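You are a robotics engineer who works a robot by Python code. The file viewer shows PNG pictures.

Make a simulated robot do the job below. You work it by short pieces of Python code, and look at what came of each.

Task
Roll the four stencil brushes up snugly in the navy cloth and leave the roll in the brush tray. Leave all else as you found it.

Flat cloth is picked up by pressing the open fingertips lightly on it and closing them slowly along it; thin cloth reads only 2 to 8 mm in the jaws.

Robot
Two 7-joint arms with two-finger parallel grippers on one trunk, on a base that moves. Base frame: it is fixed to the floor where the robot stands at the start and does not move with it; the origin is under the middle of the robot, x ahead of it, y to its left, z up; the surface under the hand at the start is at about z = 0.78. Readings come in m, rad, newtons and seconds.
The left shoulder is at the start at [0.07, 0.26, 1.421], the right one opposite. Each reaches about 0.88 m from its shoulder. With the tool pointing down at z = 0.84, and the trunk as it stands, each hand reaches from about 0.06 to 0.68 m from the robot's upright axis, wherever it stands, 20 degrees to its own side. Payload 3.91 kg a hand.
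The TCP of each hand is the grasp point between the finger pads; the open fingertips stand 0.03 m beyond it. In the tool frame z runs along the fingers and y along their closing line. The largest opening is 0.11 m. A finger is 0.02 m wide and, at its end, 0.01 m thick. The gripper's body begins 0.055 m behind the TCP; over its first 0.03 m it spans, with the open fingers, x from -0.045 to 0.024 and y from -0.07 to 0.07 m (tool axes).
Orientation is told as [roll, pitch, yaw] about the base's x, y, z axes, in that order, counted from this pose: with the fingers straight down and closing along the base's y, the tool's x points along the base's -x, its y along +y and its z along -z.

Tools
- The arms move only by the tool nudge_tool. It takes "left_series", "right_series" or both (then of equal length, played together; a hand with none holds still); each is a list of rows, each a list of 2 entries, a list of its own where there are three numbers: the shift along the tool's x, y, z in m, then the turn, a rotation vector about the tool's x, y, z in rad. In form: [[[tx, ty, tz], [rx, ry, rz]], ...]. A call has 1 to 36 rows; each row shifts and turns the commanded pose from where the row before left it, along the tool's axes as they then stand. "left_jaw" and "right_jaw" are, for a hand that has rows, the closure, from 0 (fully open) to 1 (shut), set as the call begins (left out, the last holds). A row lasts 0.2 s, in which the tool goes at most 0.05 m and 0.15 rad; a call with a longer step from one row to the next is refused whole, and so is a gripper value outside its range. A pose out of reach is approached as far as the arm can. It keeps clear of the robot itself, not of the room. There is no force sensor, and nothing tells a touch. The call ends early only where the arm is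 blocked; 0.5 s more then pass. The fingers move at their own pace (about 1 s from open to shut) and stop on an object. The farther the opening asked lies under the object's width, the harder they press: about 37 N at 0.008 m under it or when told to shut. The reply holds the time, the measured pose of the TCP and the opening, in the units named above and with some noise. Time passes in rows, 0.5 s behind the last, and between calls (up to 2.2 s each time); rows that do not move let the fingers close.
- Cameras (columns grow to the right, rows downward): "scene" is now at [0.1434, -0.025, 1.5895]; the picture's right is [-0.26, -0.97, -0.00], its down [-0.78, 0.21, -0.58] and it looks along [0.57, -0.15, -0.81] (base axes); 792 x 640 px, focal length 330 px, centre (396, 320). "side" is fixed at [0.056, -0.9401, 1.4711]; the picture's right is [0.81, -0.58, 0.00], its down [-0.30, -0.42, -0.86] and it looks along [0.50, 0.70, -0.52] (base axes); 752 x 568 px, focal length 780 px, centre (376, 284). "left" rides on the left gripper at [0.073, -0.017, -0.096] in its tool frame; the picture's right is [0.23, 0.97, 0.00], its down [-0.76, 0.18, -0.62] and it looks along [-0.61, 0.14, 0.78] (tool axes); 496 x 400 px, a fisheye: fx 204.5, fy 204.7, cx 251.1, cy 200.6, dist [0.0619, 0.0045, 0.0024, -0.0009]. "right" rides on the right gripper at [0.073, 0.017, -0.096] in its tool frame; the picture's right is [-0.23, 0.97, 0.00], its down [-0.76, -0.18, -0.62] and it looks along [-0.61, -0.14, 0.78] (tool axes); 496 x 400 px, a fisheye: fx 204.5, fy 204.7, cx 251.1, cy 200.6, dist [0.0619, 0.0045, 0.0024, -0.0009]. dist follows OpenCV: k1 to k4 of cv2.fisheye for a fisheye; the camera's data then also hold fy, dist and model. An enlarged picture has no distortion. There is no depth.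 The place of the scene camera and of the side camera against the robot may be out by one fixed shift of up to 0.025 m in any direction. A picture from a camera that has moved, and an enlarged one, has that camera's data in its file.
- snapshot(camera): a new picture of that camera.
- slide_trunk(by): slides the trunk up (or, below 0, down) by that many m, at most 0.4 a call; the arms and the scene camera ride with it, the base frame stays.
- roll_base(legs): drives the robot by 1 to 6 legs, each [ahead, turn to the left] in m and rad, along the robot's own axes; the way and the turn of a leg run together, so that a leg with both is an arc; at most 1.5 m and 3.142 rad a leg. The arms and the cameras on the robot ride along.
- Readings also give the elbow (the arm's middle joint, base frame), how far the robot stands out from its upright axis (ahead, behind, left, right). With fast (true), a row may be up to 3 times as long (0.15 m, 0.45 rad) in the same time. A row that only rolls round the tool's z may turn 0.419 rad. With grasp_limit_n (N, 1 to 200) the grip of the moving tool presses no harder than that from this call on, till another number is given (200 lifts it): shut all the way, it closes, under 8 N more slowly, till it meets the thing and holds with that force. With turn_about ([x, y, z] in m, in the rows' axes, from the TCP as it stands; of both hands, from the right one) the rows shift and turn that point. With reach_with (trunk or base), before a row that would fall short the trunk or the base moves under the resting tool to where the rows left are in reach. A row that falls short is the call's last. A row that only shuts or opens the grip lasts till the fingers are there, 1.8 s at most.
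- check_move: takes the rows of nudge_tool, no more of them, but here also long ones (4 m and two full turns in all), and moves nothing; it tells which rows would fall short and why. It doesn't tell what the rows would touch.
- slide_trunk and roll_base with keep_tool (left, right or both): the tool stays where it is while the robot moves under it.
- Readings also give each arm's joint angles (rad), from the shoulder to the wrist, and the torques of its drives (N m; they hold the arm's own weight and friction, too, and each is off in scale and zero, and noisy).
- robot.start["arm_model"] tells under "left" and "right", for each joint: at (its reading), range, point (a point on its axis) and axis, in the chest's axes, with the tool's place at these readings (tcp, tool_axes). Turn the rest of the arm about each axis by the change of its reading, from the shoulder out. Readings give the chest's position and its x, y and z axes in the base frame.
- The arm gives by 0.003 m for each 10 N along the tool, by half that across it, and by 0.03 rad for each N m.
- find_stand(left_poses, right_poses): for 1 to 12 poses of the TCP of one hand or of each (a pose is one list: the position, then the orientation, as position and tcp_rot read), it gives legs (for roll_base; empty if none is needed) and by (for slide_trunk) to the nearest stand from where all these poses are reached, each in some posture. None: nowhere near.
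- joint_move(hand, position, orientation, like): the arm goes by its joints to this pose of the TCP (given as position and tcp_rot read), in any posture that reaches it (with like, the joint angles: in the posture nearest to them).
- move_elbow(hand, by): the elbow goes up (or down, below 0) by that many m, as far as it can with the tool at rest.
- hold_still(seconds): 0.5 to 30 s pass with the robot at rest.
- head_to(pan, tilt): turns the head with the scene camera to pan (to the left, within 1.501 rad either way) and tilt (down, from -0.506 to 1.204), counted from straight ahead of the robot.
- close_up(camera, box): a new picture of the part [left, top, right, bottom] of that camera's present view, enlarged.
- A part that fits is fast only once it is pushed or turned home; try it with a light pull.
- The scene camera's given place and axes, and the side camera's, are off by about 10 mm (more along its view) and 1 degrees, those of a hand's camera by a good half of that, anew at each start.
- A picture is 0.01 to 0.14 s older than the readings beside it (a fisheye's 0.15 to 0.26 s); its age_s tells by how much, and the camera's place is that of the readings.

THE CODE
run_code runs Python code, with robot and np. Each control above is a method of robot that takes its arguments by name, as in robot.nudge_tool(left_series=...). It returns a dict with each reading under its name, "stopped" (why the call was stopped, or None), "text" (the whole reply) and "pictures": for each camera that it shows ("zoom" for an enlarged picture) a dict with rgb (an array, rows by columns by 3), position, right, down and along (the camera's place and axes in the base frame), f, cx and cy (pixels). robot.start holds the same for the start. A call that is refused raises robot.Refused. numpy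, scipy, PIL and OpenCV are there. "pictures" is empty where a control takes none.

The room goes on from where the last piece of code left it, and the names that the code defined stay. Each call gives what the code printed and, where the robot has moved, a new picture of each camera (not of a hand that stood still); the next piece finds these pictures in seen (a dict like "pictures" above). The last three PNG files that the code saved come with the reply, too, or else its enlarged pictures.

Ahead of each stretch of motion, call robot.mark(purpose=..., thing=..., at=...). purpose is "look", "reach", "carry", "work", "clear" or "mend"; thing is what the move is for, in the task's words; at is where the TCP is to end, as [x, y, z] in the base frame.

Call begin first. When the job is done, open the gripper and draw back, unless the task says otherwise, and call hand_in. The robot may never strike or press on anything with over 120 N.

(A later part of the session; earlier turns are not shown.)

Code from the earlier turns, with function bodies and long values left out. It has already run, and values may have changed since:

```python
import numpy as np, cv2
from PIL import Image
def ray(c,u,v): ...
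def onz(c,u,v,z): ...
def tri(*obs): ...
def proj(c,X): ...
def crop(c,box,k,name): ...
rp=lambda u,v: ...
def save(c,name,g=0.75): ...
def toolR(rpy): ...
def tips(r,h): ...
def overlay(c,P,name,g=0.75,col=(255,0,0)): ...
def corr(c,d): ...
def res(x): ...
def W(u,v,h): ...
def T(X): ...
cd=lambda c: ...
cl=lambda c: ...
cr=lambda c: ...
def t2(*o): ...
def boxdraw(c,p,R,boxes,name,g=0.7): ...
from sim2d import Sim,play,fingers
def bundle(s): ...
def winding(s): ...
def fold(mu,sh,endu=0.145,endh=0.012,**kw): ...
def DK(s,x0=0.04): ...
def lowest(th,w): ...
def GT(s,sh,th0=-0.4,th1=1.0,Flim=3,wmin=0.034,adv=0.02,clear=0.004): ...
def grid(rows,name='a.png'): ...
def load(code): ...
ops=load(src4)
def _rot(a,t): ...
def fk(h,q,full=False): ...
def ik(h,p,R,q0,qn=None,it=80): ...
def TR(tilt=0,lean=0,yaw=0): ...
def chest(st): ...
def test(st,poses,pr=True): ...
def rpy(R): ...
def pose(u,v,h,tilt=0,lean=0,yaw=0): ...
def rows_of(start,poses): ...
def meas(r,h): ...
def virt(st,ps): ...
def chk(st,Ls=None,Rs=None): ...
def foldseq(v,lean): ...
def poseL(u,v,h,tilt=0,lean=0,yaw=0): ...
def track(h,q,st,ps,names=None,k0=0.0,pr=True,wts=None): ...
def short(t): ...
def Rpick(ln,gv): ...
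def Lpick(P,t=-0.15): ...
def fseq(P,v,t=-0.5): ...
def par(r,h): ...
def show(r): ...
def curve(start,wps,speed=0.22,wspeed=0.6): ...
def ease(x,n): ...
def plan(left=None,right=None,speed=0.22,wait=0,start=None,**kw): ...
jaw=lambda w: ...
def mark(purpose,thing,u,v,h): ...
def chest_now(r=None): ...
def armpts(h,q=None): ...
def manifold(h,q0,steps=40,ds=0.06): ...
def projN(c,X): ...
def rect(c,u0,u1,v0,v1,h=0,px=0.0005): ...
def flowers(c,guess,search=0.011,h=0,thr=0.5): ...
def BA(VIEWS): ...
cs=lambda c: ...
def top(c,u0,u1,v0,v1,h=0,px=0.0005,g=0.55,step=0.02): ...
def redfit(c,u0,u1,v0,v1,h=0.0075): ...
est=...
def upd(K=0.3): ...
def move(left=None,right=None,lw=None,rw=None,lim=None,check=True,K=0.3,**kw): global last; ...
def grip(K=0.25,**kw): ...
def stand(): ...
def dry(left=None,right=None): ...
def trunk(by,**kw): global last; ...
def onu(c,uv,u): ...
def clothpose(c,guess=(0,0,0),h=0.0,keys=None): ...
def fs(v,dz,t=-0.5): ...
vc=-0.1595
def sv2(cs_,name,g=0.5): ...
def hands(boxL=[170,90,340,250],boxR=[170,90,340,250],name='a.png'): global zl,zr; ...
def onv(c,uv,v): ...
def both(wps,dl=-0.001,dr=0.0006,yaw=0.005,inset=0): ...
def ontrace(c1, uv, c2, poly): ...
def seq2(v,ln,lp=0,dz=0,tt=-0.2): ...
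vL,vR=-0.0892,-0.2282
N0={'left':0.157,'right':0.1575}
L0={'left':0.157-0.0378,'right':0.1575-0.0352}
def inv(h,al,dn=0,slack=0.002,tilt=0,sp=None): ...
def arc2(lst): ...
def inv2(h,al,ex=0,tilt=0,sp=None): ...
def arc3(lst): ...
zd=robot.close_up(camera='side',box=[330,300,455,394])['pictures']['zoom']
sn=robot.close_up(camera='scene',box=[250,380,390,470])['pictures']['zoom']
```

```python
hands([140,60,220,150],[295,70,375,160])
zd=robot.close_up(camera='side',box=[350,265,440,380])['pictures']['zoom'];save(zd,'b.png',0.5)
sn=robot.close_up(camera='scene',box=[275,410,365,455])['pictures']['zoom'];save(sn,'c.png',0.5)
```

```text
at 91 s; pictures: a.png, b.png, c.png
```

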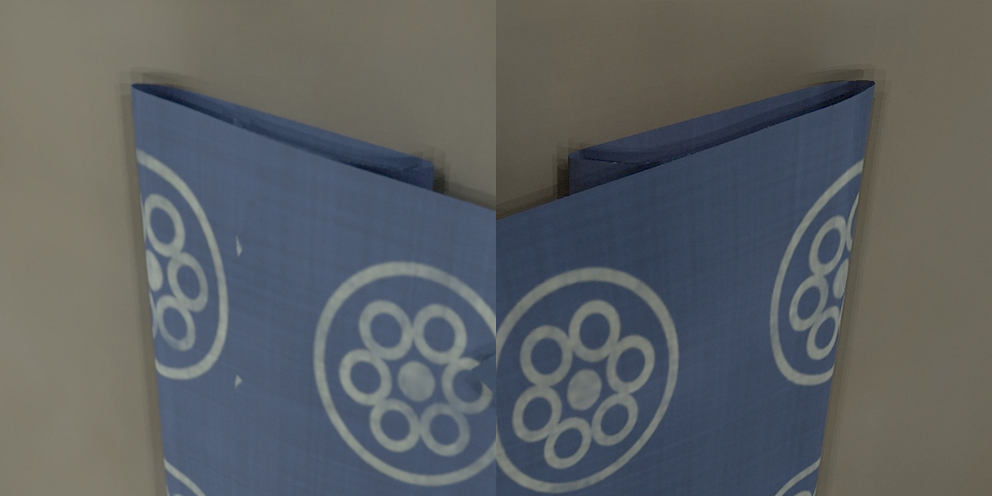

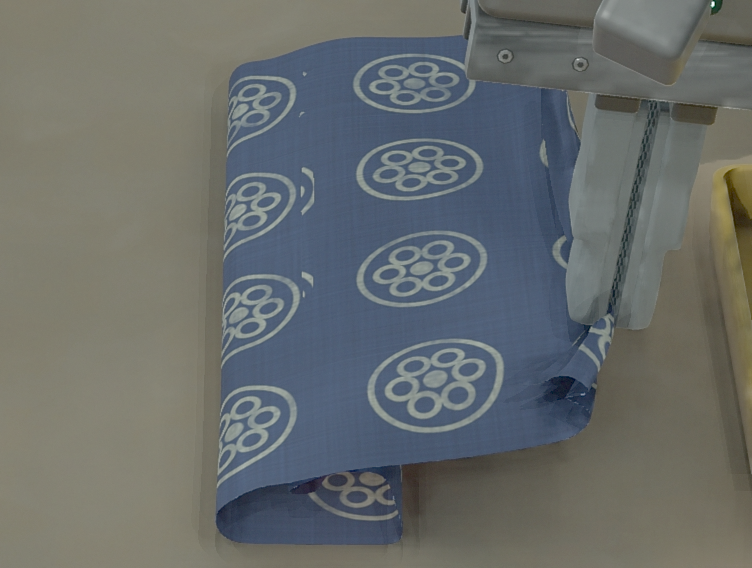

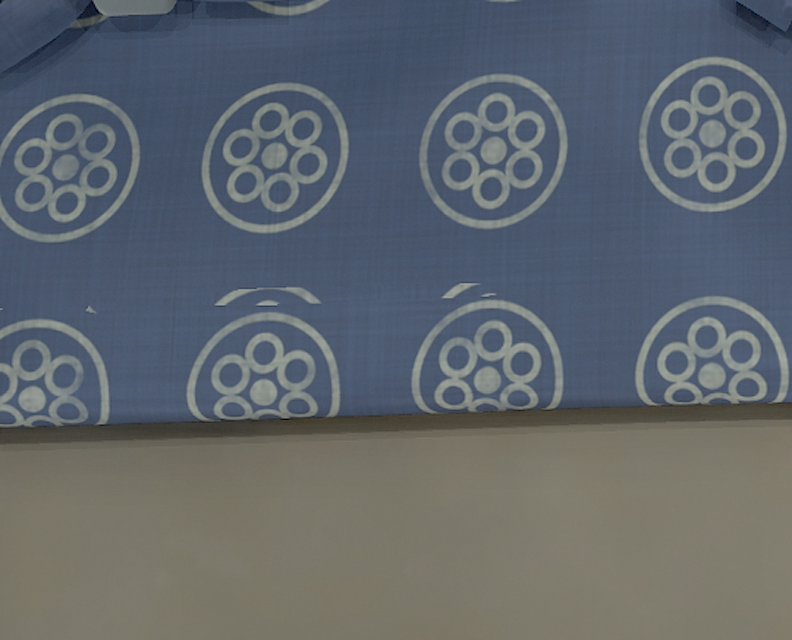

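```python
move(**arc3([(-4,0.008,0.1),(-17,0.006,0.05)]),speed=0.05)
mark('clear','navy cloth',0.28,vR,0.05)
eL,eR=est['left'].copy(),est['right'].copy()
move(left=[(eL[0]+0.006,vL,eL[2]+0.004,0.03,0,0,0.02),(eL[0]+0.012,vL,0.045,0,0,0,0.07)],right=[(eR[0]+0.006,vR,eR[2]+0.004,0.03,0,0,0.02),(eR[0]+0.012,vR,0.045,0,0,0,0.07)],lw=0.014,rw=0.014,wait=1,lim=200)
hands([110,60,300,230],[210,60,400,230])
zd=robot.close_up(camera='side',box=[345,270,480,390])['pictures']['zoom'];save(zd,'b.png',0.5)
sn=robot.close_up(camera='scene',box=[250,380,390,470])['pictures']['zoom'];save(sn,'c.png',0.5)
```

```text
rows 6
l [ 0.2662 -0.0884  0.0129  0.057  -0.001   0.0035] w 0.0019 elb [-0.03 -0.08  0.29] q [ 0.42 -0.12 -0.26  1.04  0.04 -1.53 -1.56]
r [ 0.272  -0.2281  0.013   0.053  -0.002  -0.0011] w 0.0017 elb [ 0.19 -0.39  0.45] q [ 1.1  -0.22 -2.13  0.67 -0.96  0.09  1.25]
t 92.2 stopped None chest [-0.222 -0.33   0.623]
rows 7
l [ 0.2795 -0.0907  0.0449 -0.002   0.003   0.0036] w 0.0138 elb [-0.03 -0.07  0.29] q [ 0.41 -0.12 -0.27  1.16  0.04 -1.59 -1.54]
r [ 0.2854 -0.2287  0.0454  0.002  -0.004  -0.001 ] w 0.0139 elb [ 0.21 -0.41  0.47] q [ 1.18 -0.15 -2.07  0.86 -1.   -0.03  1.33]
t 94.5 stopped None chest [-0.222 -0.33   0.623]
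at 95 s; pictures: scene, right, left, side, a.png, b.png, c.png
```

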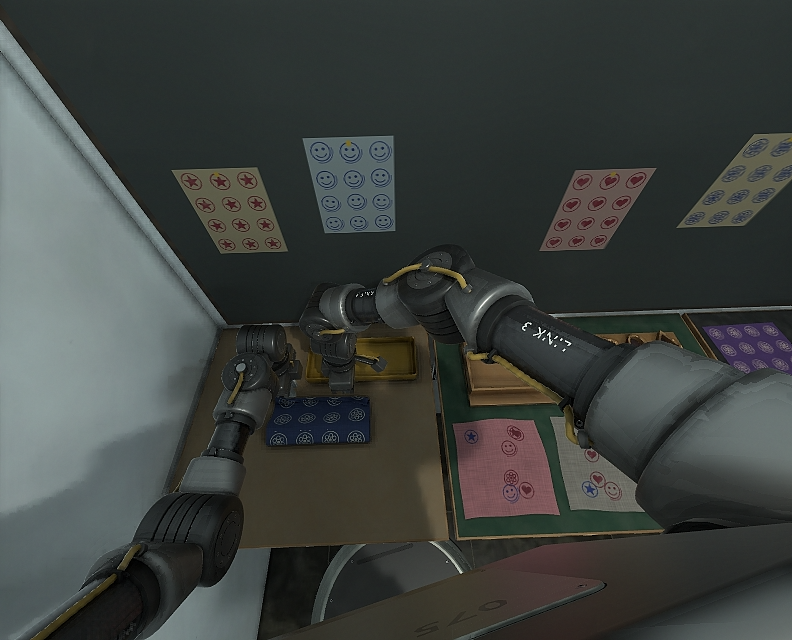

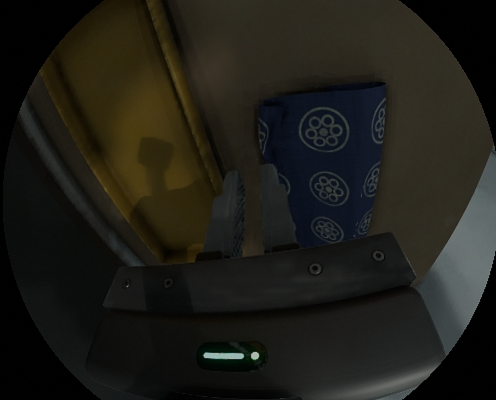

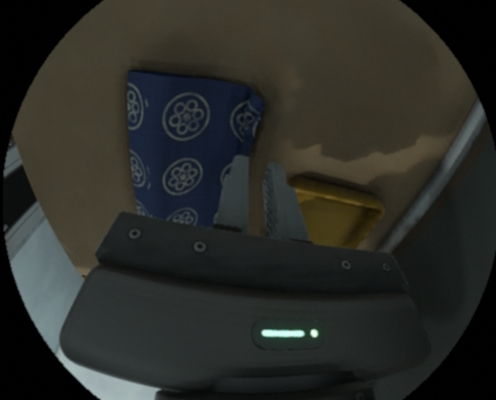

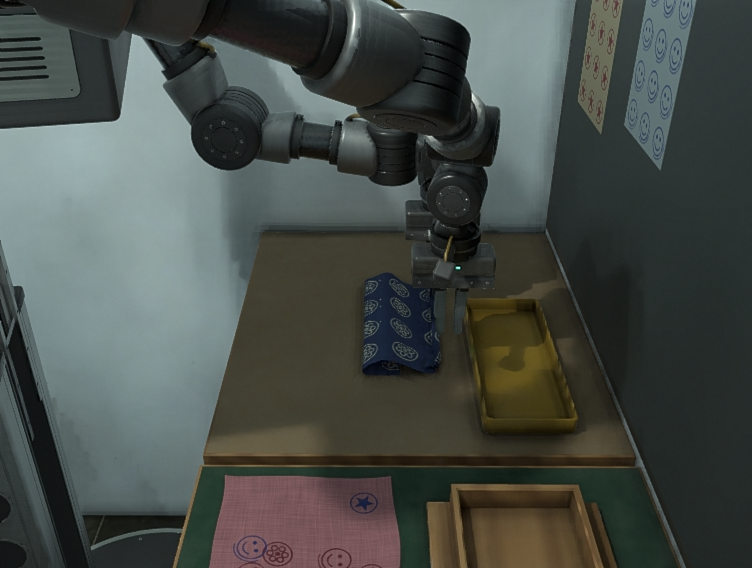

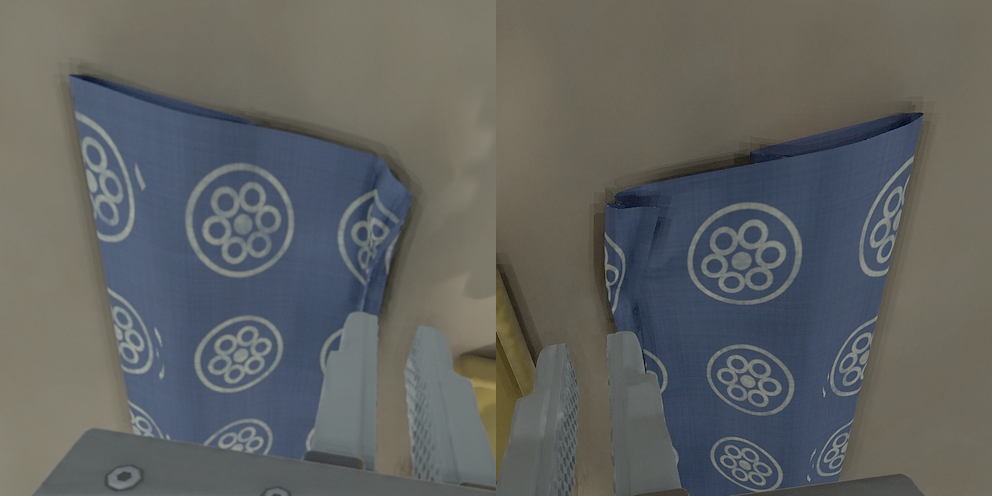

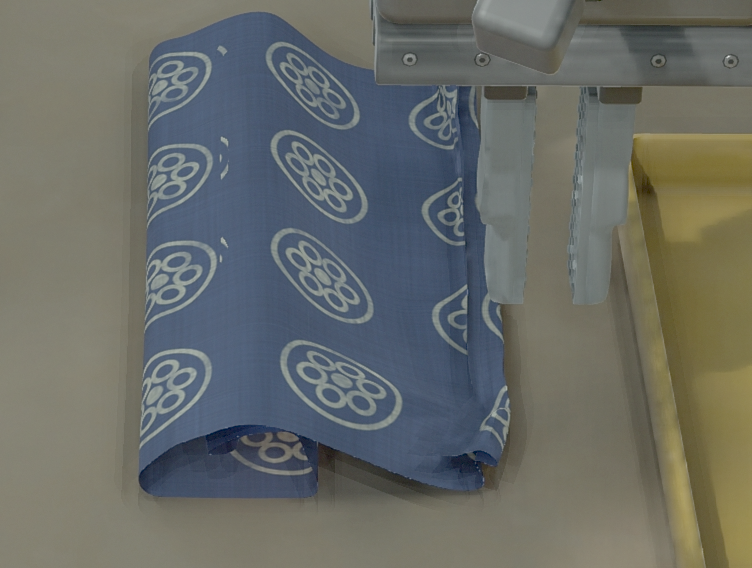

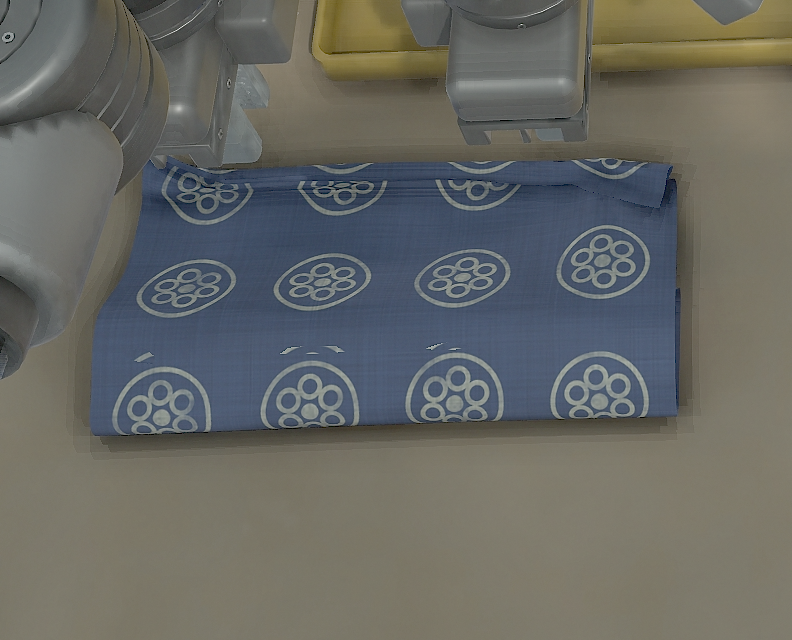

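```python
hands([215,70,295,150],[230,80,310,160])
zd=robot.close_up(camera='side',box=[350,300,475,394])['pictures']['zoom'];save(zd,'b.png',0.5)
sn2=robot.close_up(camera='scene',box=[268,388,378,450])['pictures']['zoom'];save(sn2,'c.png',0.5)
```

```text
at 95 s; pictures: a.png, b.png, c.png
```

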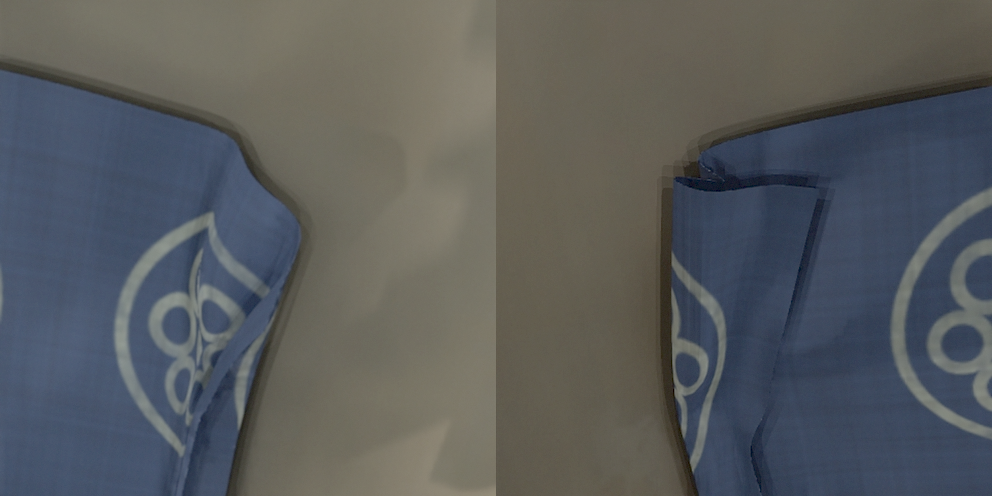

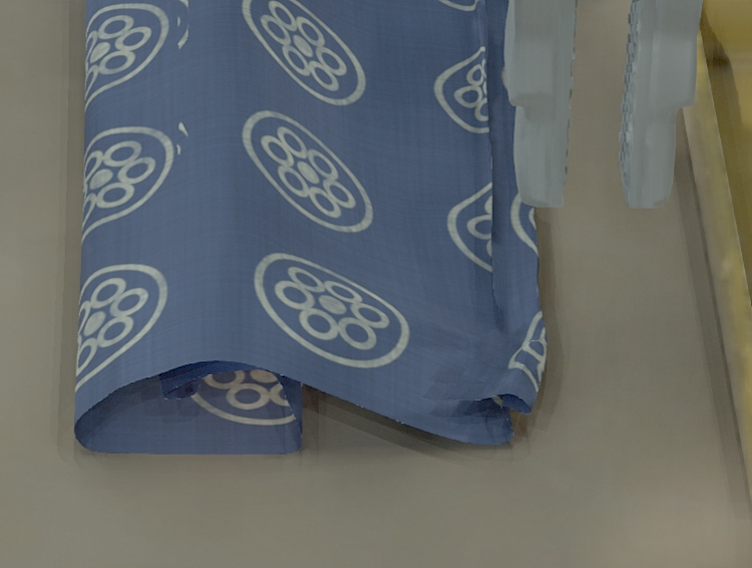

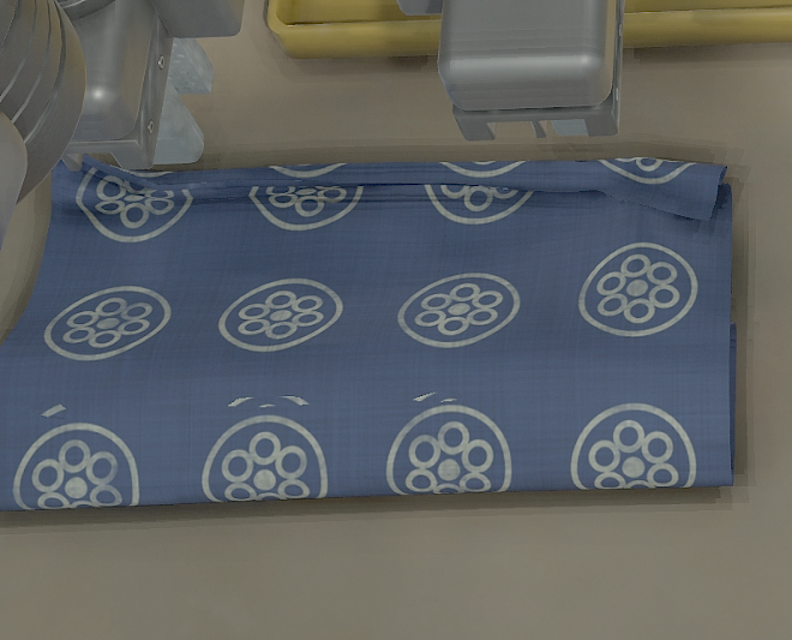

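```python
edge=[(487,0),(490,100),(493,200),(493,290),(497,330),(490,375),(465,400)]
rib=[(520,100),(536,210),(540,290),(546,330),(546,360),(531,410)]
for uv in[(250,186),(400,184),(550,190),(640,204),(712,218)]:print('edge',ontrace(cs(sn2),uv,cd(zd),edge))
for uv in[(400,161),(550,160),(660,161),(725,166)]:print('rib',ontrace(cs(sn2),uv,cd(zd),rib))
for uv in[(76,432),(100,400),(160,373),(220,361),(260,368),(300,384),(400,421),(470,442),(511,443),(301,445),(165,398)]:print(uv,onv(cd(zd),uv,vc-0.1185))
# flower centres on the top layer
for a,b in[((637,288),(331,305)),((459,310),(308,172)),((281,315),(303,46)),((633,467),(95,322)),((449,469),(102,180)),((265,479),(97,50))]:print(t2((cs(sn2),*a),(cd(zd),*b)))
```

```text
edge [ 0.2696 -0.108   0.0087  0.1813]
edge [ 0.267  -0.1613  0.012   0.2987]
edge [ 0.2643 -0.2133  0.0086  0.3657]
edge [ 0.2621 -0.2438 -0.0014  0.4108]
edge [ 0.2516 -0.2702  0.0097 11.7953]
rib [ 0.2761 -0.1602  0.0106  0.3583]
rib [ 0.2758 -0.2125  0.0076  0.303 ]
rib [ 0.2744 -0.2512  0.0067  0.1908]
rib [ 0.2695 -0.2746  0.0119  0.275 ]
(76, 432) [ 0.162 -0.278  0.007]
(100, 400) [ 0.1676 -0.278   0.0165]
(160, 373) [ 0.1817 -0.278   0.0245]
(220, 361) [ 0.1957 -0.278   0.0281]
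(260, 368) [ 0.2051 -0.278   0.0261]
(300, 384) [ 0.2145 -0.278   0.0215]
(400, 421) [ 0.2383 -0.278   0.0108]
(470, 442) [ 0.2551 -0.278   0.0046]
(511, 443) [ 0.2648 -0.278   0.0044]
(301, 445) [ 0.2152 -0.278   0.0035]
(165, 398) [ 0.1829 -0.278   0.0172]
[ 0.223  -0.2467  0.0217  0.0002]
[ 0.2189 -0.187   0.0191  0.0001]
[ 0.2195 -0.1273  0.0181  0.0001]
[ 0.1661 -0.2469  0.0163  0.    ]
[ 0.1673 -0.1876  0.0168  0.0001]
[ 0.1657 -0.1289  0.0177  0.0004]
at 95 s; pictures: none, as the robot has not moved
```

```python
import inspect
print(est)
z1=robot.close_up(camera='side',box=[350,300,475,394])['pictures']['zoom']
z2=robot.close_up(camera='scene',box=[250,380,390,470])['pictures']['zoom']
z3=robot.snapshot(camera='scene')['pictures']['scene']
save(z1,'a.png',1.0);save(z2,'b.png',1.0);save(z3,'c.png',1.0)
```

```text
{'left': array([ 0.2794, -0.0896,  0.045 , -0.0006,  0.0009,  0.0011]), 'right': array([ 0.2845, -0.2284,  0.0451,  0.0006, -0.0012, -0.0003])}
at 95 s; pictures: a.png, b.png, c.png
```

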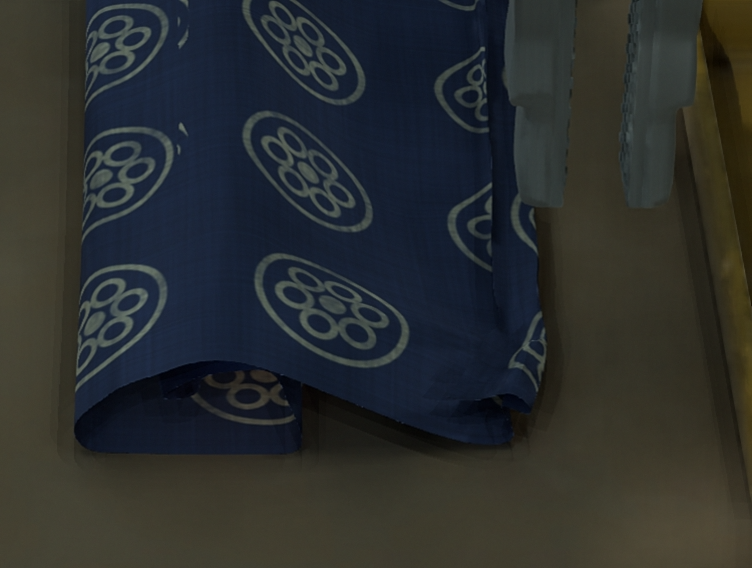

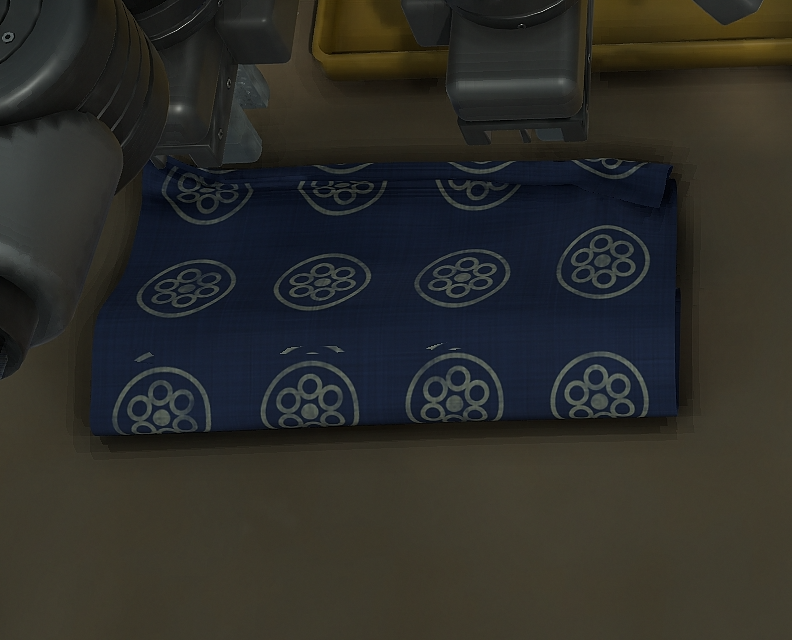

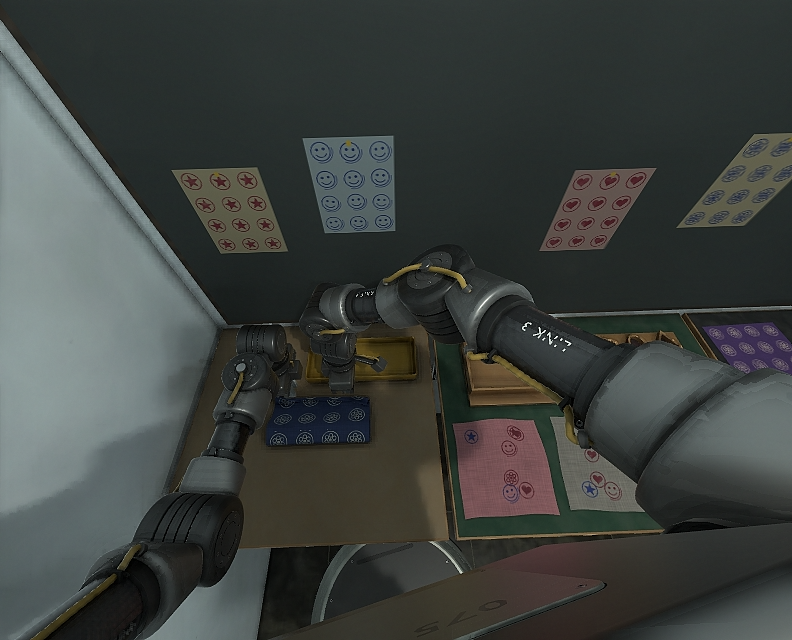

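```python
hands([150,60,380,280],[120,60,350,280])
z1=robot.close_up(camera='side',box=[415,345,455,380])['pictures']['zoom']
save(z1,'b.png',0.6)
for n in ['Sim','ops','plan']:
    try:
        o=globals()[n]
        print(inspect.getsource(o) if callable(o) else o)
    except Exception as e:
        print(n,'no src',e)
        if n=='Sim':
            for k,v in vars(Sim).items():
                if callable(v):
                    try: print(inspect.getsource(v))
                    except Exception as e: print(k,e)
```

```text
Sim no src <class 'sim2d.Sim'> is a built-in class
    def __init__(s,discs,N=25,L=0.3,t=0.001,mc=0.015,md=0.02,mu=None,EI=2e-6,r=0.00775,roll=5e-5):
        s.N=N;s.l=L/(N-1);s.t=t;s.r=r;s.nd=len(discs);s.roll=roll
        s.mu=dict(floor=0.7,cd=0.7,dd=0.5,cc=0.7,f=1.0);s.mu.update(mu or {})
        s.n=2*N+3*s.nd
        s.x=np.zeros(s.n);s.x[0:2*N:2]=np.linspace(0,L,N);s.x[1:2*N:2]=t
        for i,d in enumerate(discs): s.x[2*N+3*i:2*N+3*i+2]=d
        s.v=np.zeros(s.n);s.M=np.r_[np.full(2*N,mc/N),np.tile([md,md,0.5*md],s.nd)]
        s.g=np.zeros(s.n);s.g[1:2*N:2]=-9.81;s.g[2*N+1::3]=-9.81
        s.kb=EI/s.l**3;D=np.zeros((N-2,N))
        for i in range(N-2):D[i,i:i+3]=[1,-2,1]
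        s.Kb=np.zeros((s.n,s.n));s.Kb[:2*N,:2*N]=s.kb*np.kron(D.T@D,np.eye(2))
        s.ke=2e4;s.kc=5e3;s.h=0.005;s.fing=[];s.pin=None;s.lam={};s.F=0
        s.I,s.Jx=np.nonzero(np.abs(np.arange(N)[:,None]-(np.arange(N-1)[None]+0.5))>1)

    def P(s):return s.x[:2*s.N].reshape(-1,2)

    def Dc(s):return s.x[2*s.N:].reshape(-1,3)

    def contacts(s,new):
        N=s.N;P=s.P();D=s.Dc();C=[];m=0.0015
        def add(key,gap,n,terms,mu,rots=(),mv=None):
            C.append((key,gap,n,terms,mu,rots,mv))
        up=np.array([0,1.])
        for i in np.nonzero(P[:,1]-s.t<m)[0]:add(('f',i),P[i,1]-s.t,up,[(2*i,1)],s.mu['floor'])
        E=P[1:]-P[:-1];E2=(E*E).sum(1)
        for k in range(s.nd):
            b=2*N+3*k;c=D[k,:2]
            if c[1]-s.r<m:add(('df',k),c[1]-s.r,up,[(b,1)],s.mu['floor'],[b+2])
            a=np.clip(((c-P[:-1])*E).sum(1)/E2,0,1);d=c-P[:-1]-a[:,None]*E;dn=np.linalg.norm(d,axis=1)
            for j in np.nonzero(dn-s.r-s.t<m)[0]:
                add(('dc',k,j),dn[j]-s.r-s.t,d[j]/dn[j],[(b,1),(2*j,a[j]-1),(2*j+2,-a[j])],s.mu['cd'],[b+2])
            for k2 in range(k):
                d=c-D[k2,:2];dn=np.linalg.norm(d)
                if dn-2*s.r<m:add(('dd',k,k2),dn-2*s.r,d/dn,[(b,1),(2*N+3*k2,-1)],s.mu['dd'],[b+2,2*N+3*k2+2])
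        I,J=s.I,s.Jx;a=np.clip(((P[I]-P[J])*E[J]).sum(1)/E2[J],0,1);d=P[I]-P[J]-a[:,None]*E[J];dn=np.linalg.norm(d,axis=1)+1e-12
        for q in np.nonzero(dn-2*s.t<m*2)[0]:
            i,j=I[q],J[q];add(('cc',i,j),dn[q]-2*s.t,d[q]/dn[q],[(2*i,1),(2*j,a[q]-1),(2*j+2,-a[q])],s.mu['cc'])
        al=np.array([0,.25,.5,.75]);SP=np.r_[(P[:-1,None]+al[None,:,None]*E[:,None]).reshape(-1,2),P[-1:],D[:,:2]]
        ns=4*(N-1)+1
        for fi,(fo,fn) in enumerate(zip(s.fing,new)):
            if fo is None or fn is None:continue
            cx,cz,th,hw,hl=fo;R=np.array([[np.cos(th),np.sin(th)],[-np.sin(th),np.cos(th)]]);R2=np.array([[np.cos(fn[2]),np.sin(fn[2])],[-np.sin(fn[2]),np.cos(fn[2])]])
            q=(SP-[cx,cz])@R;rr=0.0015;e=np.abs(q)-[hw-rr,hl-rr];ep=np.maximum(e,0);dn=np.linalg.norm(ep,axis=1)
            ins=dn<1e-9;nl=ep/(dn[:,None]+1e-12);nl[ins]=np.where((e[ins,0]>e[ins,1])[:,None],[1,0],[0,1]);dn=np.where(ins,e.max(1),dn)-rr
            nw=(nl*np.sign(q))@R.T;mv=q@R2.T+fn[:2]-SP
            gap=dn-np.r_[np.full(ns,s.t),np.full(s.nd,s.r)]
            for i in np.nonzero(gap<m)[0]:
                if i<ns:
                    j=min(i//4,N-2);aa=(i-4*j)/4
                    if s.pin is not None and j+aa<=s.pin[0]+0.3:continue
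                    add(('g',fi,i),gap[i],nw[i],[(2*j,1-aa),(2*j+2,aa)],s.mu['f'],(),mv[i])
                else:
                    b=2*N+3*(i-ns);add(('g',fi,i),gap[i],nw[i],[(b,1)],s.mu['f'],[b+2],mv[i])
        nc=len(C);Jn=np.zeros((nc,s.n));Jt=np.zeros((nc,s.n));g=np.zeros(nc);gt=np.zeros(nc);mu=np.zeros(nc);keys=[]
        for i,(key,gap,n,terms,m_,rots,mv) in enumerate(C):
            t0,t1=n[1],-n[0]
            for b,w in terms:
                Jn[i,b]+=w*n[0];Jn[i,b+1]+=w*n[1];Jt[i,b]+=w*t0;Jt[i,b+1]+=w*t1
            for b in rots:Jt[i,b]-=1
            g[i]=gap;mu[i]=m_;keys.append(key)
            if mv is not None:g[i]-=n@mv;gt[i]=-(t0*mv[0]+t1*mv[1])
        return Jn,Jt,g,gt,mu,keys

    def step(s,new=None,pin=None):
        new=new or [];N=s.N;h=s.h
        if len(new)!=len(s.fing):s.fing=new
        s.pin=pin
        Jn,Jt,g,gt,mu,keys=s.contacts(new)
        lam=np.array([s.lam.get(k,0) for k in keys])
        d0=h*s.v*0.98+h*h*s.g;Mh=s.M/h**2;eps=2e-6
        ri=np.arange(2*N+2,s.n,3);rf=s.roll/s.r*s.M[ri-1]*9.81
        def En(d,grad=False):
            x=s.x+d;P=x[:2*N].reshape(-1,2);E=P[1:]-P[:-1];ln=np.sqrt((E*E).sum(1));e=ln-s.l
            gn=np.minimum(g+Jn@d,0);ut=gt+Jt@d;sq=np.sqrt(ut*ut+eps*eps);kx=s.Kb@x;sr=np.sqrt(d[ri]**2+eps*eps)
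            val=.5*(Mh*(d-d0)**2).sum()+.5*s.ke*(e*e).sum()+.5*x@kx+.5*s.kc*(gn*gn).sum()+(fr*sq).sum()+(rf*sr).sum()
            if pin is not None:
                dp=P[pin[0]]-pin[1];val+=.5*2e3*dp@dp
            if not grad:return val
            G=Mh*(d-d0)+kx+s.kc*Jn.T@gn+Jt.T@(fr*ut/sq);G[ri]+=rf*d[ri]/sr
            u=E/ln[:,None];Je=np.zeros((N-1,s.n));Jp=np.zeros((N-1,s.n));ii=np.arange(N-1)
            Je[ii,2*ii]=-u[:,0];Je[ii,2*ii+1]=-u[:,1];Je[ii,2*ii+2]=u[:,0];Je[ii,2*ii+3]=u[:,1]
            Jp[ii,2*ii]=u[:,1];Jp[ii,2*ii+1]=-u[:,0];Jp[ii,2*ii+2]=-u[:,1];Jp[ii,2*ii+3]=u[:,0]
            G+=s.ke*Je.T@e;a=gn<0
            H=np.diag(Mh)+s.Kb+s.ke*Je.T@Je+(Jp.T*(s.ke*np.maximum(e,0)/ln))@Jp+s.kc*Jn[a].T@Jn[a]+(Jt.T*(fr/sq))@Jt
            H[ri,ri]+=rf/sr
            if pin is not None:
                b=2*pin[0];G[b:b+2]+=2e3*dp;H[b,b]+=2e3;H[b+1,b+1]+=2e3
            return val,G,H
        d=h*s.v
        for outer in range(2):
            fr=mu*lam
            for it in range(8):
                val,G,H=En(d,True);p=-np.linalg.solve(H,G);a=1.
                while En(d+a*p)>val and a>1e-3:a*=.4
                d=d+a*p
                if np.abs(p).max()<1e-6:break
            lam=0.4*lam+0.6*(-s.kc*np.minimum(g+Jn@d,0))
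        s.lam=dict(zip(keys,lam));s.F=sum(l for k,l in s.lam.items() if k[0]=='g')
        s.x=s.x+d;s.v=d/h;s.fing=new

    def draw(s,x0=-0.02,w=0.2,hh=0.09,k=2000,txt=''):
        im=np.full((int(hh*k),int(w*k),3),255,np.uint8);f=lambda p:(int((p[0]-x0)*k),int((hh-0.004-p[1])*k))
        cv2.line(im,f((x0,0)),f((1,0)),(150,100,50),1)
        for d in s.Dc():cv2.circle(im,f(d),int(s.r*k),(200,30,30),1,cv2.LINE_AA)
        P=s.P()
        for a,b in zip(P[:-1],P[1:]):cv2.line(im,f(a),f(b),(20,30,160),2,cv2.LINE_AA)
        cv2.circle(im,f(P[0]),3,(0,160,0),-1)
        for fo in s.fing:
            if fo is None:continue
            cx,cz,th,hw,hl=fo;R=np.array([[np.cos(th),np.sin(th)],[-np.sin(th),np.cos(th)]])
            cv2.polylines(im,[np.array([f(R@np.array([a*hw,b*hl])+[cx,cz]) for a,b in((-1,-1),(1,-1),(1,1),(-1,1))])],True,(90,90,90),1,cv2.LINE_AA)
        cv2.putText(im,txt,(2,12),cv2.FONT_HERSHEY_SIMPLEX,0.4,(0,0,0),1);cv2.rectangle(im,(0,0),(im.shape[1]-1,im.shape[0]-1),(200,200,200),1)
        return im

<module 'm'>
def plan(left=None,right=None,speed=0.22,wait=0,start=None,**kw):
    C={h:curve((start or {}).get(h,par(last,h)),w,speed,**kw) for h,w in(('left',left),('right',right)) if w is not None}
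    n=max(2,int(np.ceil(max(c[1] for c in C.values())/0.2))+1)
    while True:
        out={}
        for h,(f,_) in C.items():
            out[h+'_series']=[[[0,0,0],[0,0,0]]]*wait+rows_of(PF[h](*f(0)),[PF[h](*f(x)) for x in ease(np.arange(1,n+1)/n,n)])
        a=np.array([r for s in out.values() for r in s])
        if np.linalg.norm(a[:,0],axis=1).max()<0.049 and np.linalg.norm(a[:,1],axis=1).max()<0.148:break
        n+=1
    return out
at 95 s; pictures: a.png, b.png
```

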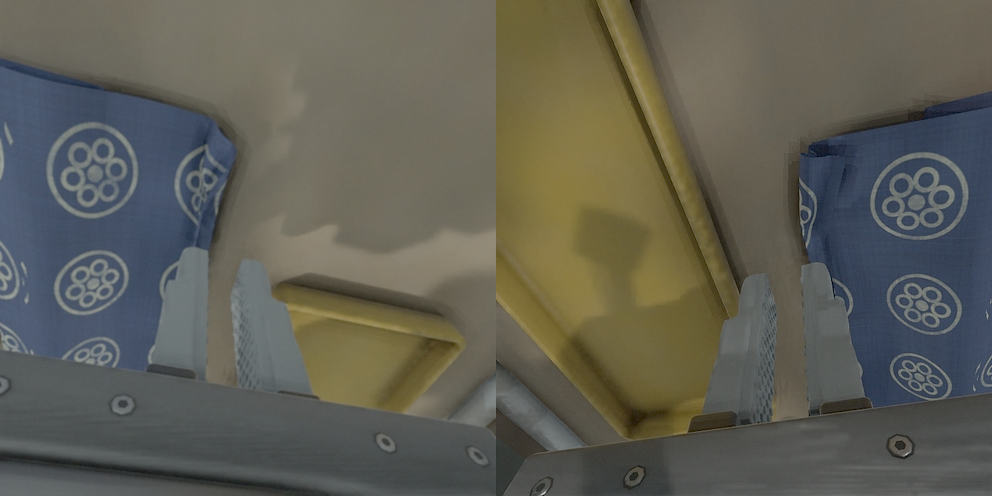

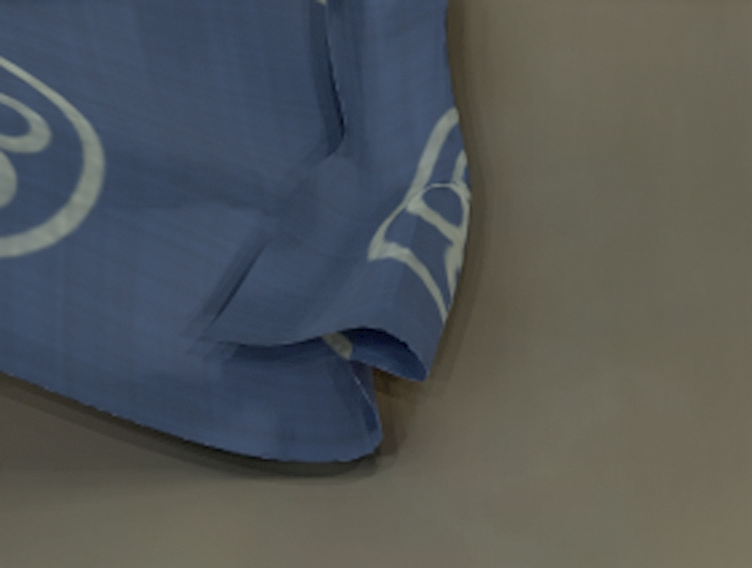

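```python
hands([215,105,285,175],[235,115,305,185])
za=robot.close_up(camera='scene',box=[270,388,330,412])['pictures']['zoom']
zb=robot.close_up(camera='scene',box=[320,388,380,412])['pictures']['zoom']
a=np.vstack([za['rgb'],zb['rgb']]).astype(float)
Image.fromarray(np.clip(255*(a/255*1.6)**0.7,0,255).astype(np.uint8)).save('b.png')
z1=robot.close_up(camera='side',box=[340,230,500,390])['pictures']['zoom']
save(z1,'c.png',0.6)
print([k for k in dir(ops) if not k.startswith('_')])
```

```text
['ConvexHull', 'PH', 'Sim', 'bundle', 'cho_factor', 'cho_solve', 'copy', 'cv2', 'drag', 'fingers', 'fold', 'front_tip_pose', 'girth', 'go', 'idle', 'letter', 'np', 'pad', 'path', 'play', 'shot', 'sqf', 'sqtip', 'taut_path', 'winding']
at 95 s; pictures: a.png, b.png, c.png
```

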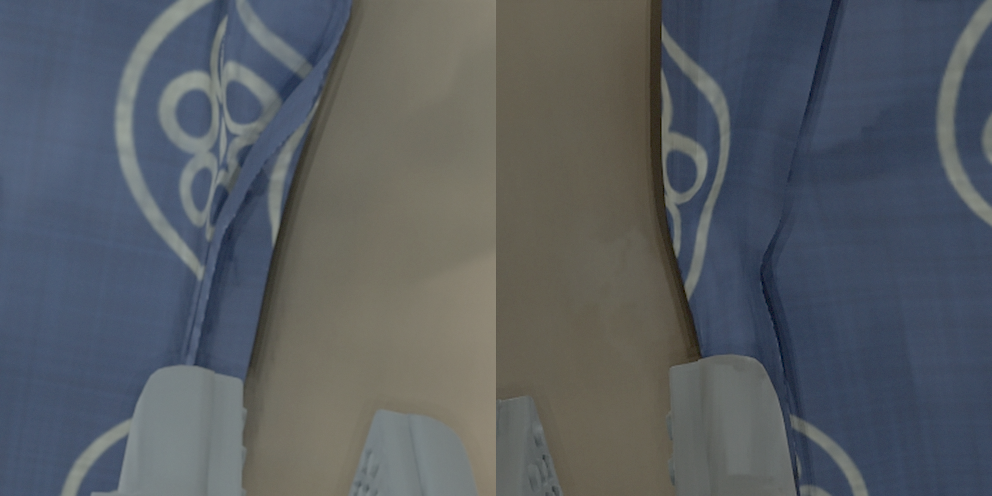

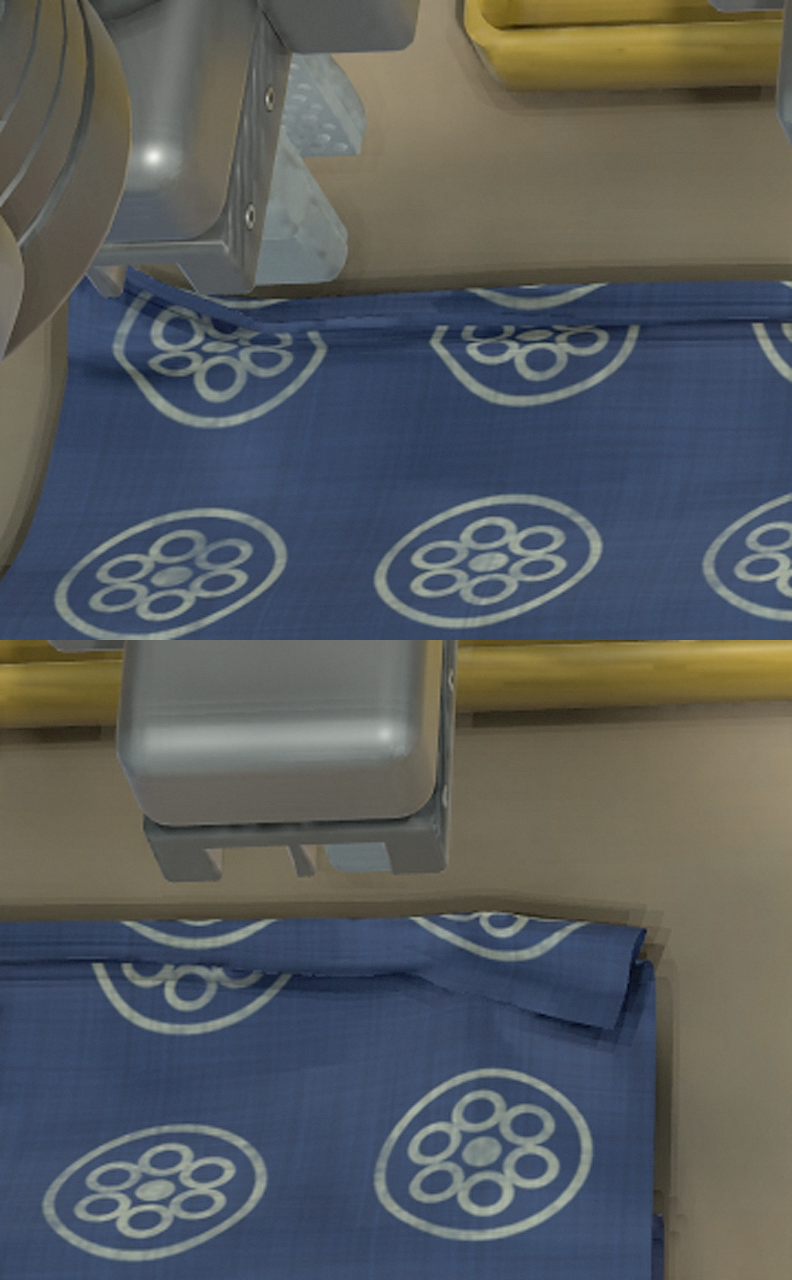

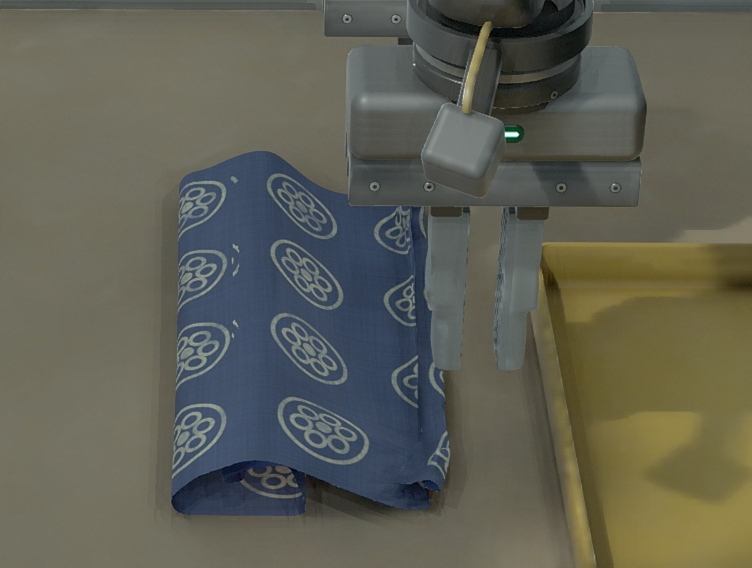

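```python
sweep=[(0.256,0.026,0),(0.249,0.011,0,0.08),(0.253,0.0052,0,0.05),(0.275,0.005,0,0.06),(0.296,0.005,0,0.06),(0.298,0.016,0,0.08),(0.27,0.045,0)]
print(dry(**both(sweep)))
st=[(0.21,0.045,0),(0.2,0.032,0),(0.14,0.03,0),(0.10,0.03,0),(0.10,0.06,0)]
print(dry(**both(sweep+st)))
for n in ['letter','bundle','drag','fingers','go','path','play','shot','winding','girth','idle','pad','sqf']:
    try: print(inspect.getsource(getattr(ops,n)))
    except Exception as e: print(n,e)
```

```text
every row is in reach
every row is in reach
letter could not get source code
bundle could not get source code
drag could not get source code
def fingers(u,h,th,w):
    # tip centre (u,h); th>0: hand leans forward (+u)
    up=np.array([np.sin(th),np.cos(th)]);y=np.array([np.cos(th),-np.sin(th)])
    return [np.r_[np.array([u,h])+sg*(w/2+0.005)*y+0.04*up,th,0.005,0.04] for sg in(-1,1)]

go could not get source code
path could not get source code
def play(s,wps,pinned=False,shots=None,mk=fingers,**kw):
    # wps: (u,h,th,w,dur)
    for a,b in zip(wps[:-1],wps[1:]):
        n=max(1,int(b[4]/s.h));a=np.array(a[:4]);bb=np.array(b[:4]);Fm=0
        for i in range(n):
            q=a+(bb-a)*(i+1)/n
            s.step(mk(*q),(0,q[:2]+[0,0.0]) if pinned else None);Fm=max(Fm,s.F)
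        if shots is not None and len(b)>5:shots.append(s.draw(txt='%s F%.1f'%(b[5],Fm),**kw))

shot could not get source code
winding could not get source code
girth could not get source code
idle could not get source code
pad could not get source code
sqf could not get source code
at 95 s; pictures: scene, side
```

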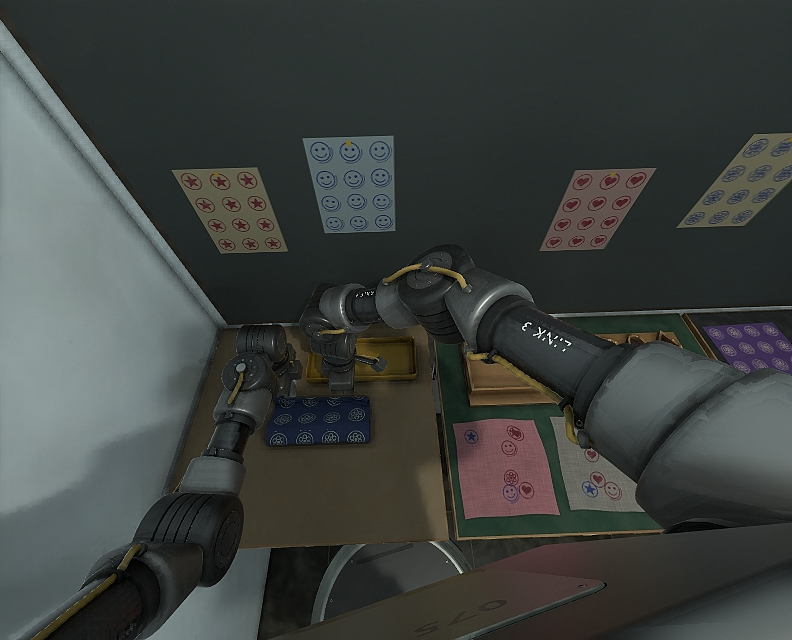

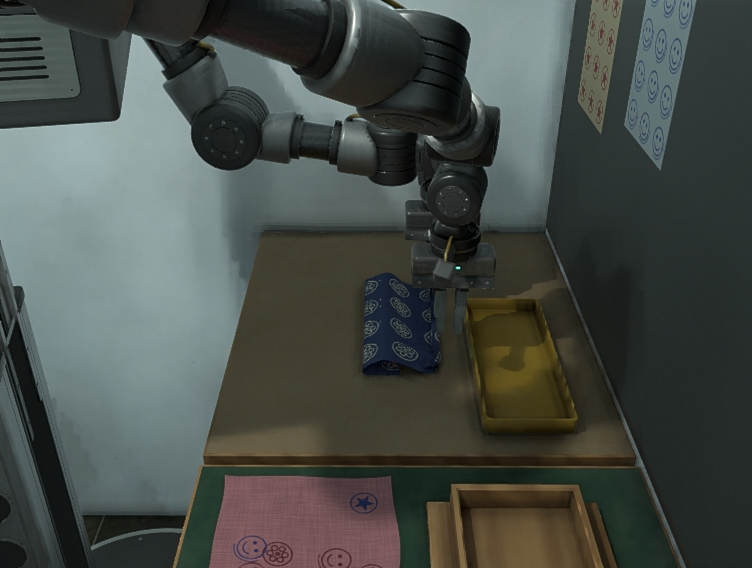

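```python
mark('work','navy cloth: smooth its turned-up end flat',0.295,vc,0.005)
sweep=[(0.257,0.028,0),(0.249,0.012,0,0.07),(0.253,0.0056,0,0.04),(0.262,0.005,0,0.05),(0.278,0.005,0,0.05),(0.293,0.0052,0,0.05),(0.296,0.018,0,0.08),(0.275,0.046,0)]
# look at the planned path first
s=plan(start=est,**both(sweep),speed=0.15)
f,_=curve(est['right'],both(sweep)['right'],0.15)
print(len(s['right_series']));print(np.round([f(x)[:3] for x in np.linspace(0,1,25)],4))
```

```text
11
[[ 0.2845 -0.2284  0.0451]
 [ 0.272  -0.2283  0.0385]
 [ 0.2621 -0.2282  0.0323]
 [ 0.2566 -0.2282  0.0266]
 [ 0.2531 -0.2282  0.0212]
 [ 0.2506 -0.2282  0.0162]
 [ 0.2496 -0.2282  0.0122]
 [ 0.2504 -0.2282  0.0088]
 [ 0.2524 -0.2282  0.0062]
 [ 0.2551 -0.2282  0.0054]
 [ 0.2591 -0.2282  0.0051]
 [ 0.2632 -0.2282  0.005 ]
 [ 0.2671 -0.2282  0.005 ]
 [ 0.271  -0.2282  0.005 ]
 [ 0.2748 -0.2282  0.005 ]
 [ 0.2787 -0.2282  0.005 ]
 [ 0.2829 -0.2282  0.005 ]
 [ 0.2874 -0.2282  0.005 ]
 [ 0.2913 -0.2282  0.0051]
 [ 0.2939 -0.2282  0.0053]
 [ 0.2958 -0.2282  0.0103]
 [ 0.2966 -0.2282  0.0181]
 [ 0.2937 -0.2282  0.0261]
 [ 0.2863 -0.2282  0.0354]
 [ 0.2756 -0.2282  0.046 ]]
at 95 s; pictures: none, as the robot has not moved
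```

```python
sweep=[(0.255,0.029,0),(0.2465,0.013,0,0.06),(0.251,0.0058,0,0.035),(0.262,0.005,0,0.045),(0.278,0.005,0,0.05),(0.293,0.0052,0,0.045),(0.296,0.018,0,0.07),(0.275,0.046,0)]
move(**both(sweep),speed=0.13,lw=0.0,rw=0.0,lim=200)
z1=robot.close_up(camera='side',box=[350,300,475,394])['pictures']['zoom']
z2=robot.close_up(camera='scene',box=[250,370,390,470])['pictures']['zoom']
save(z1,'a.png',0.7);save(z2,'b.png',0.7)
```

```text
rows 12
l [ 0.2738 -0.0883  0.0471  0.      0.002   0.0036] w 0.0001 elb [-0.04 -0.07  0.29] q [ 0.39 -0.11 -0.28  1.19  0.1  -1.6  -1.6 ]
r [ 0.2775 -0.2285  0.0455  0.     -0.004  -0.001 ] w 0.0001 elb [ 0.21 -0.42  0.47] q [ 1.16 -0.14 -2.01  0.88 -1.03 -0.09  1.31]
t 97.4 stopped None chest [-0.222 -0.33   0.624]
at 97 s; pictures: scene, right, left, side, a.png, b.png
```

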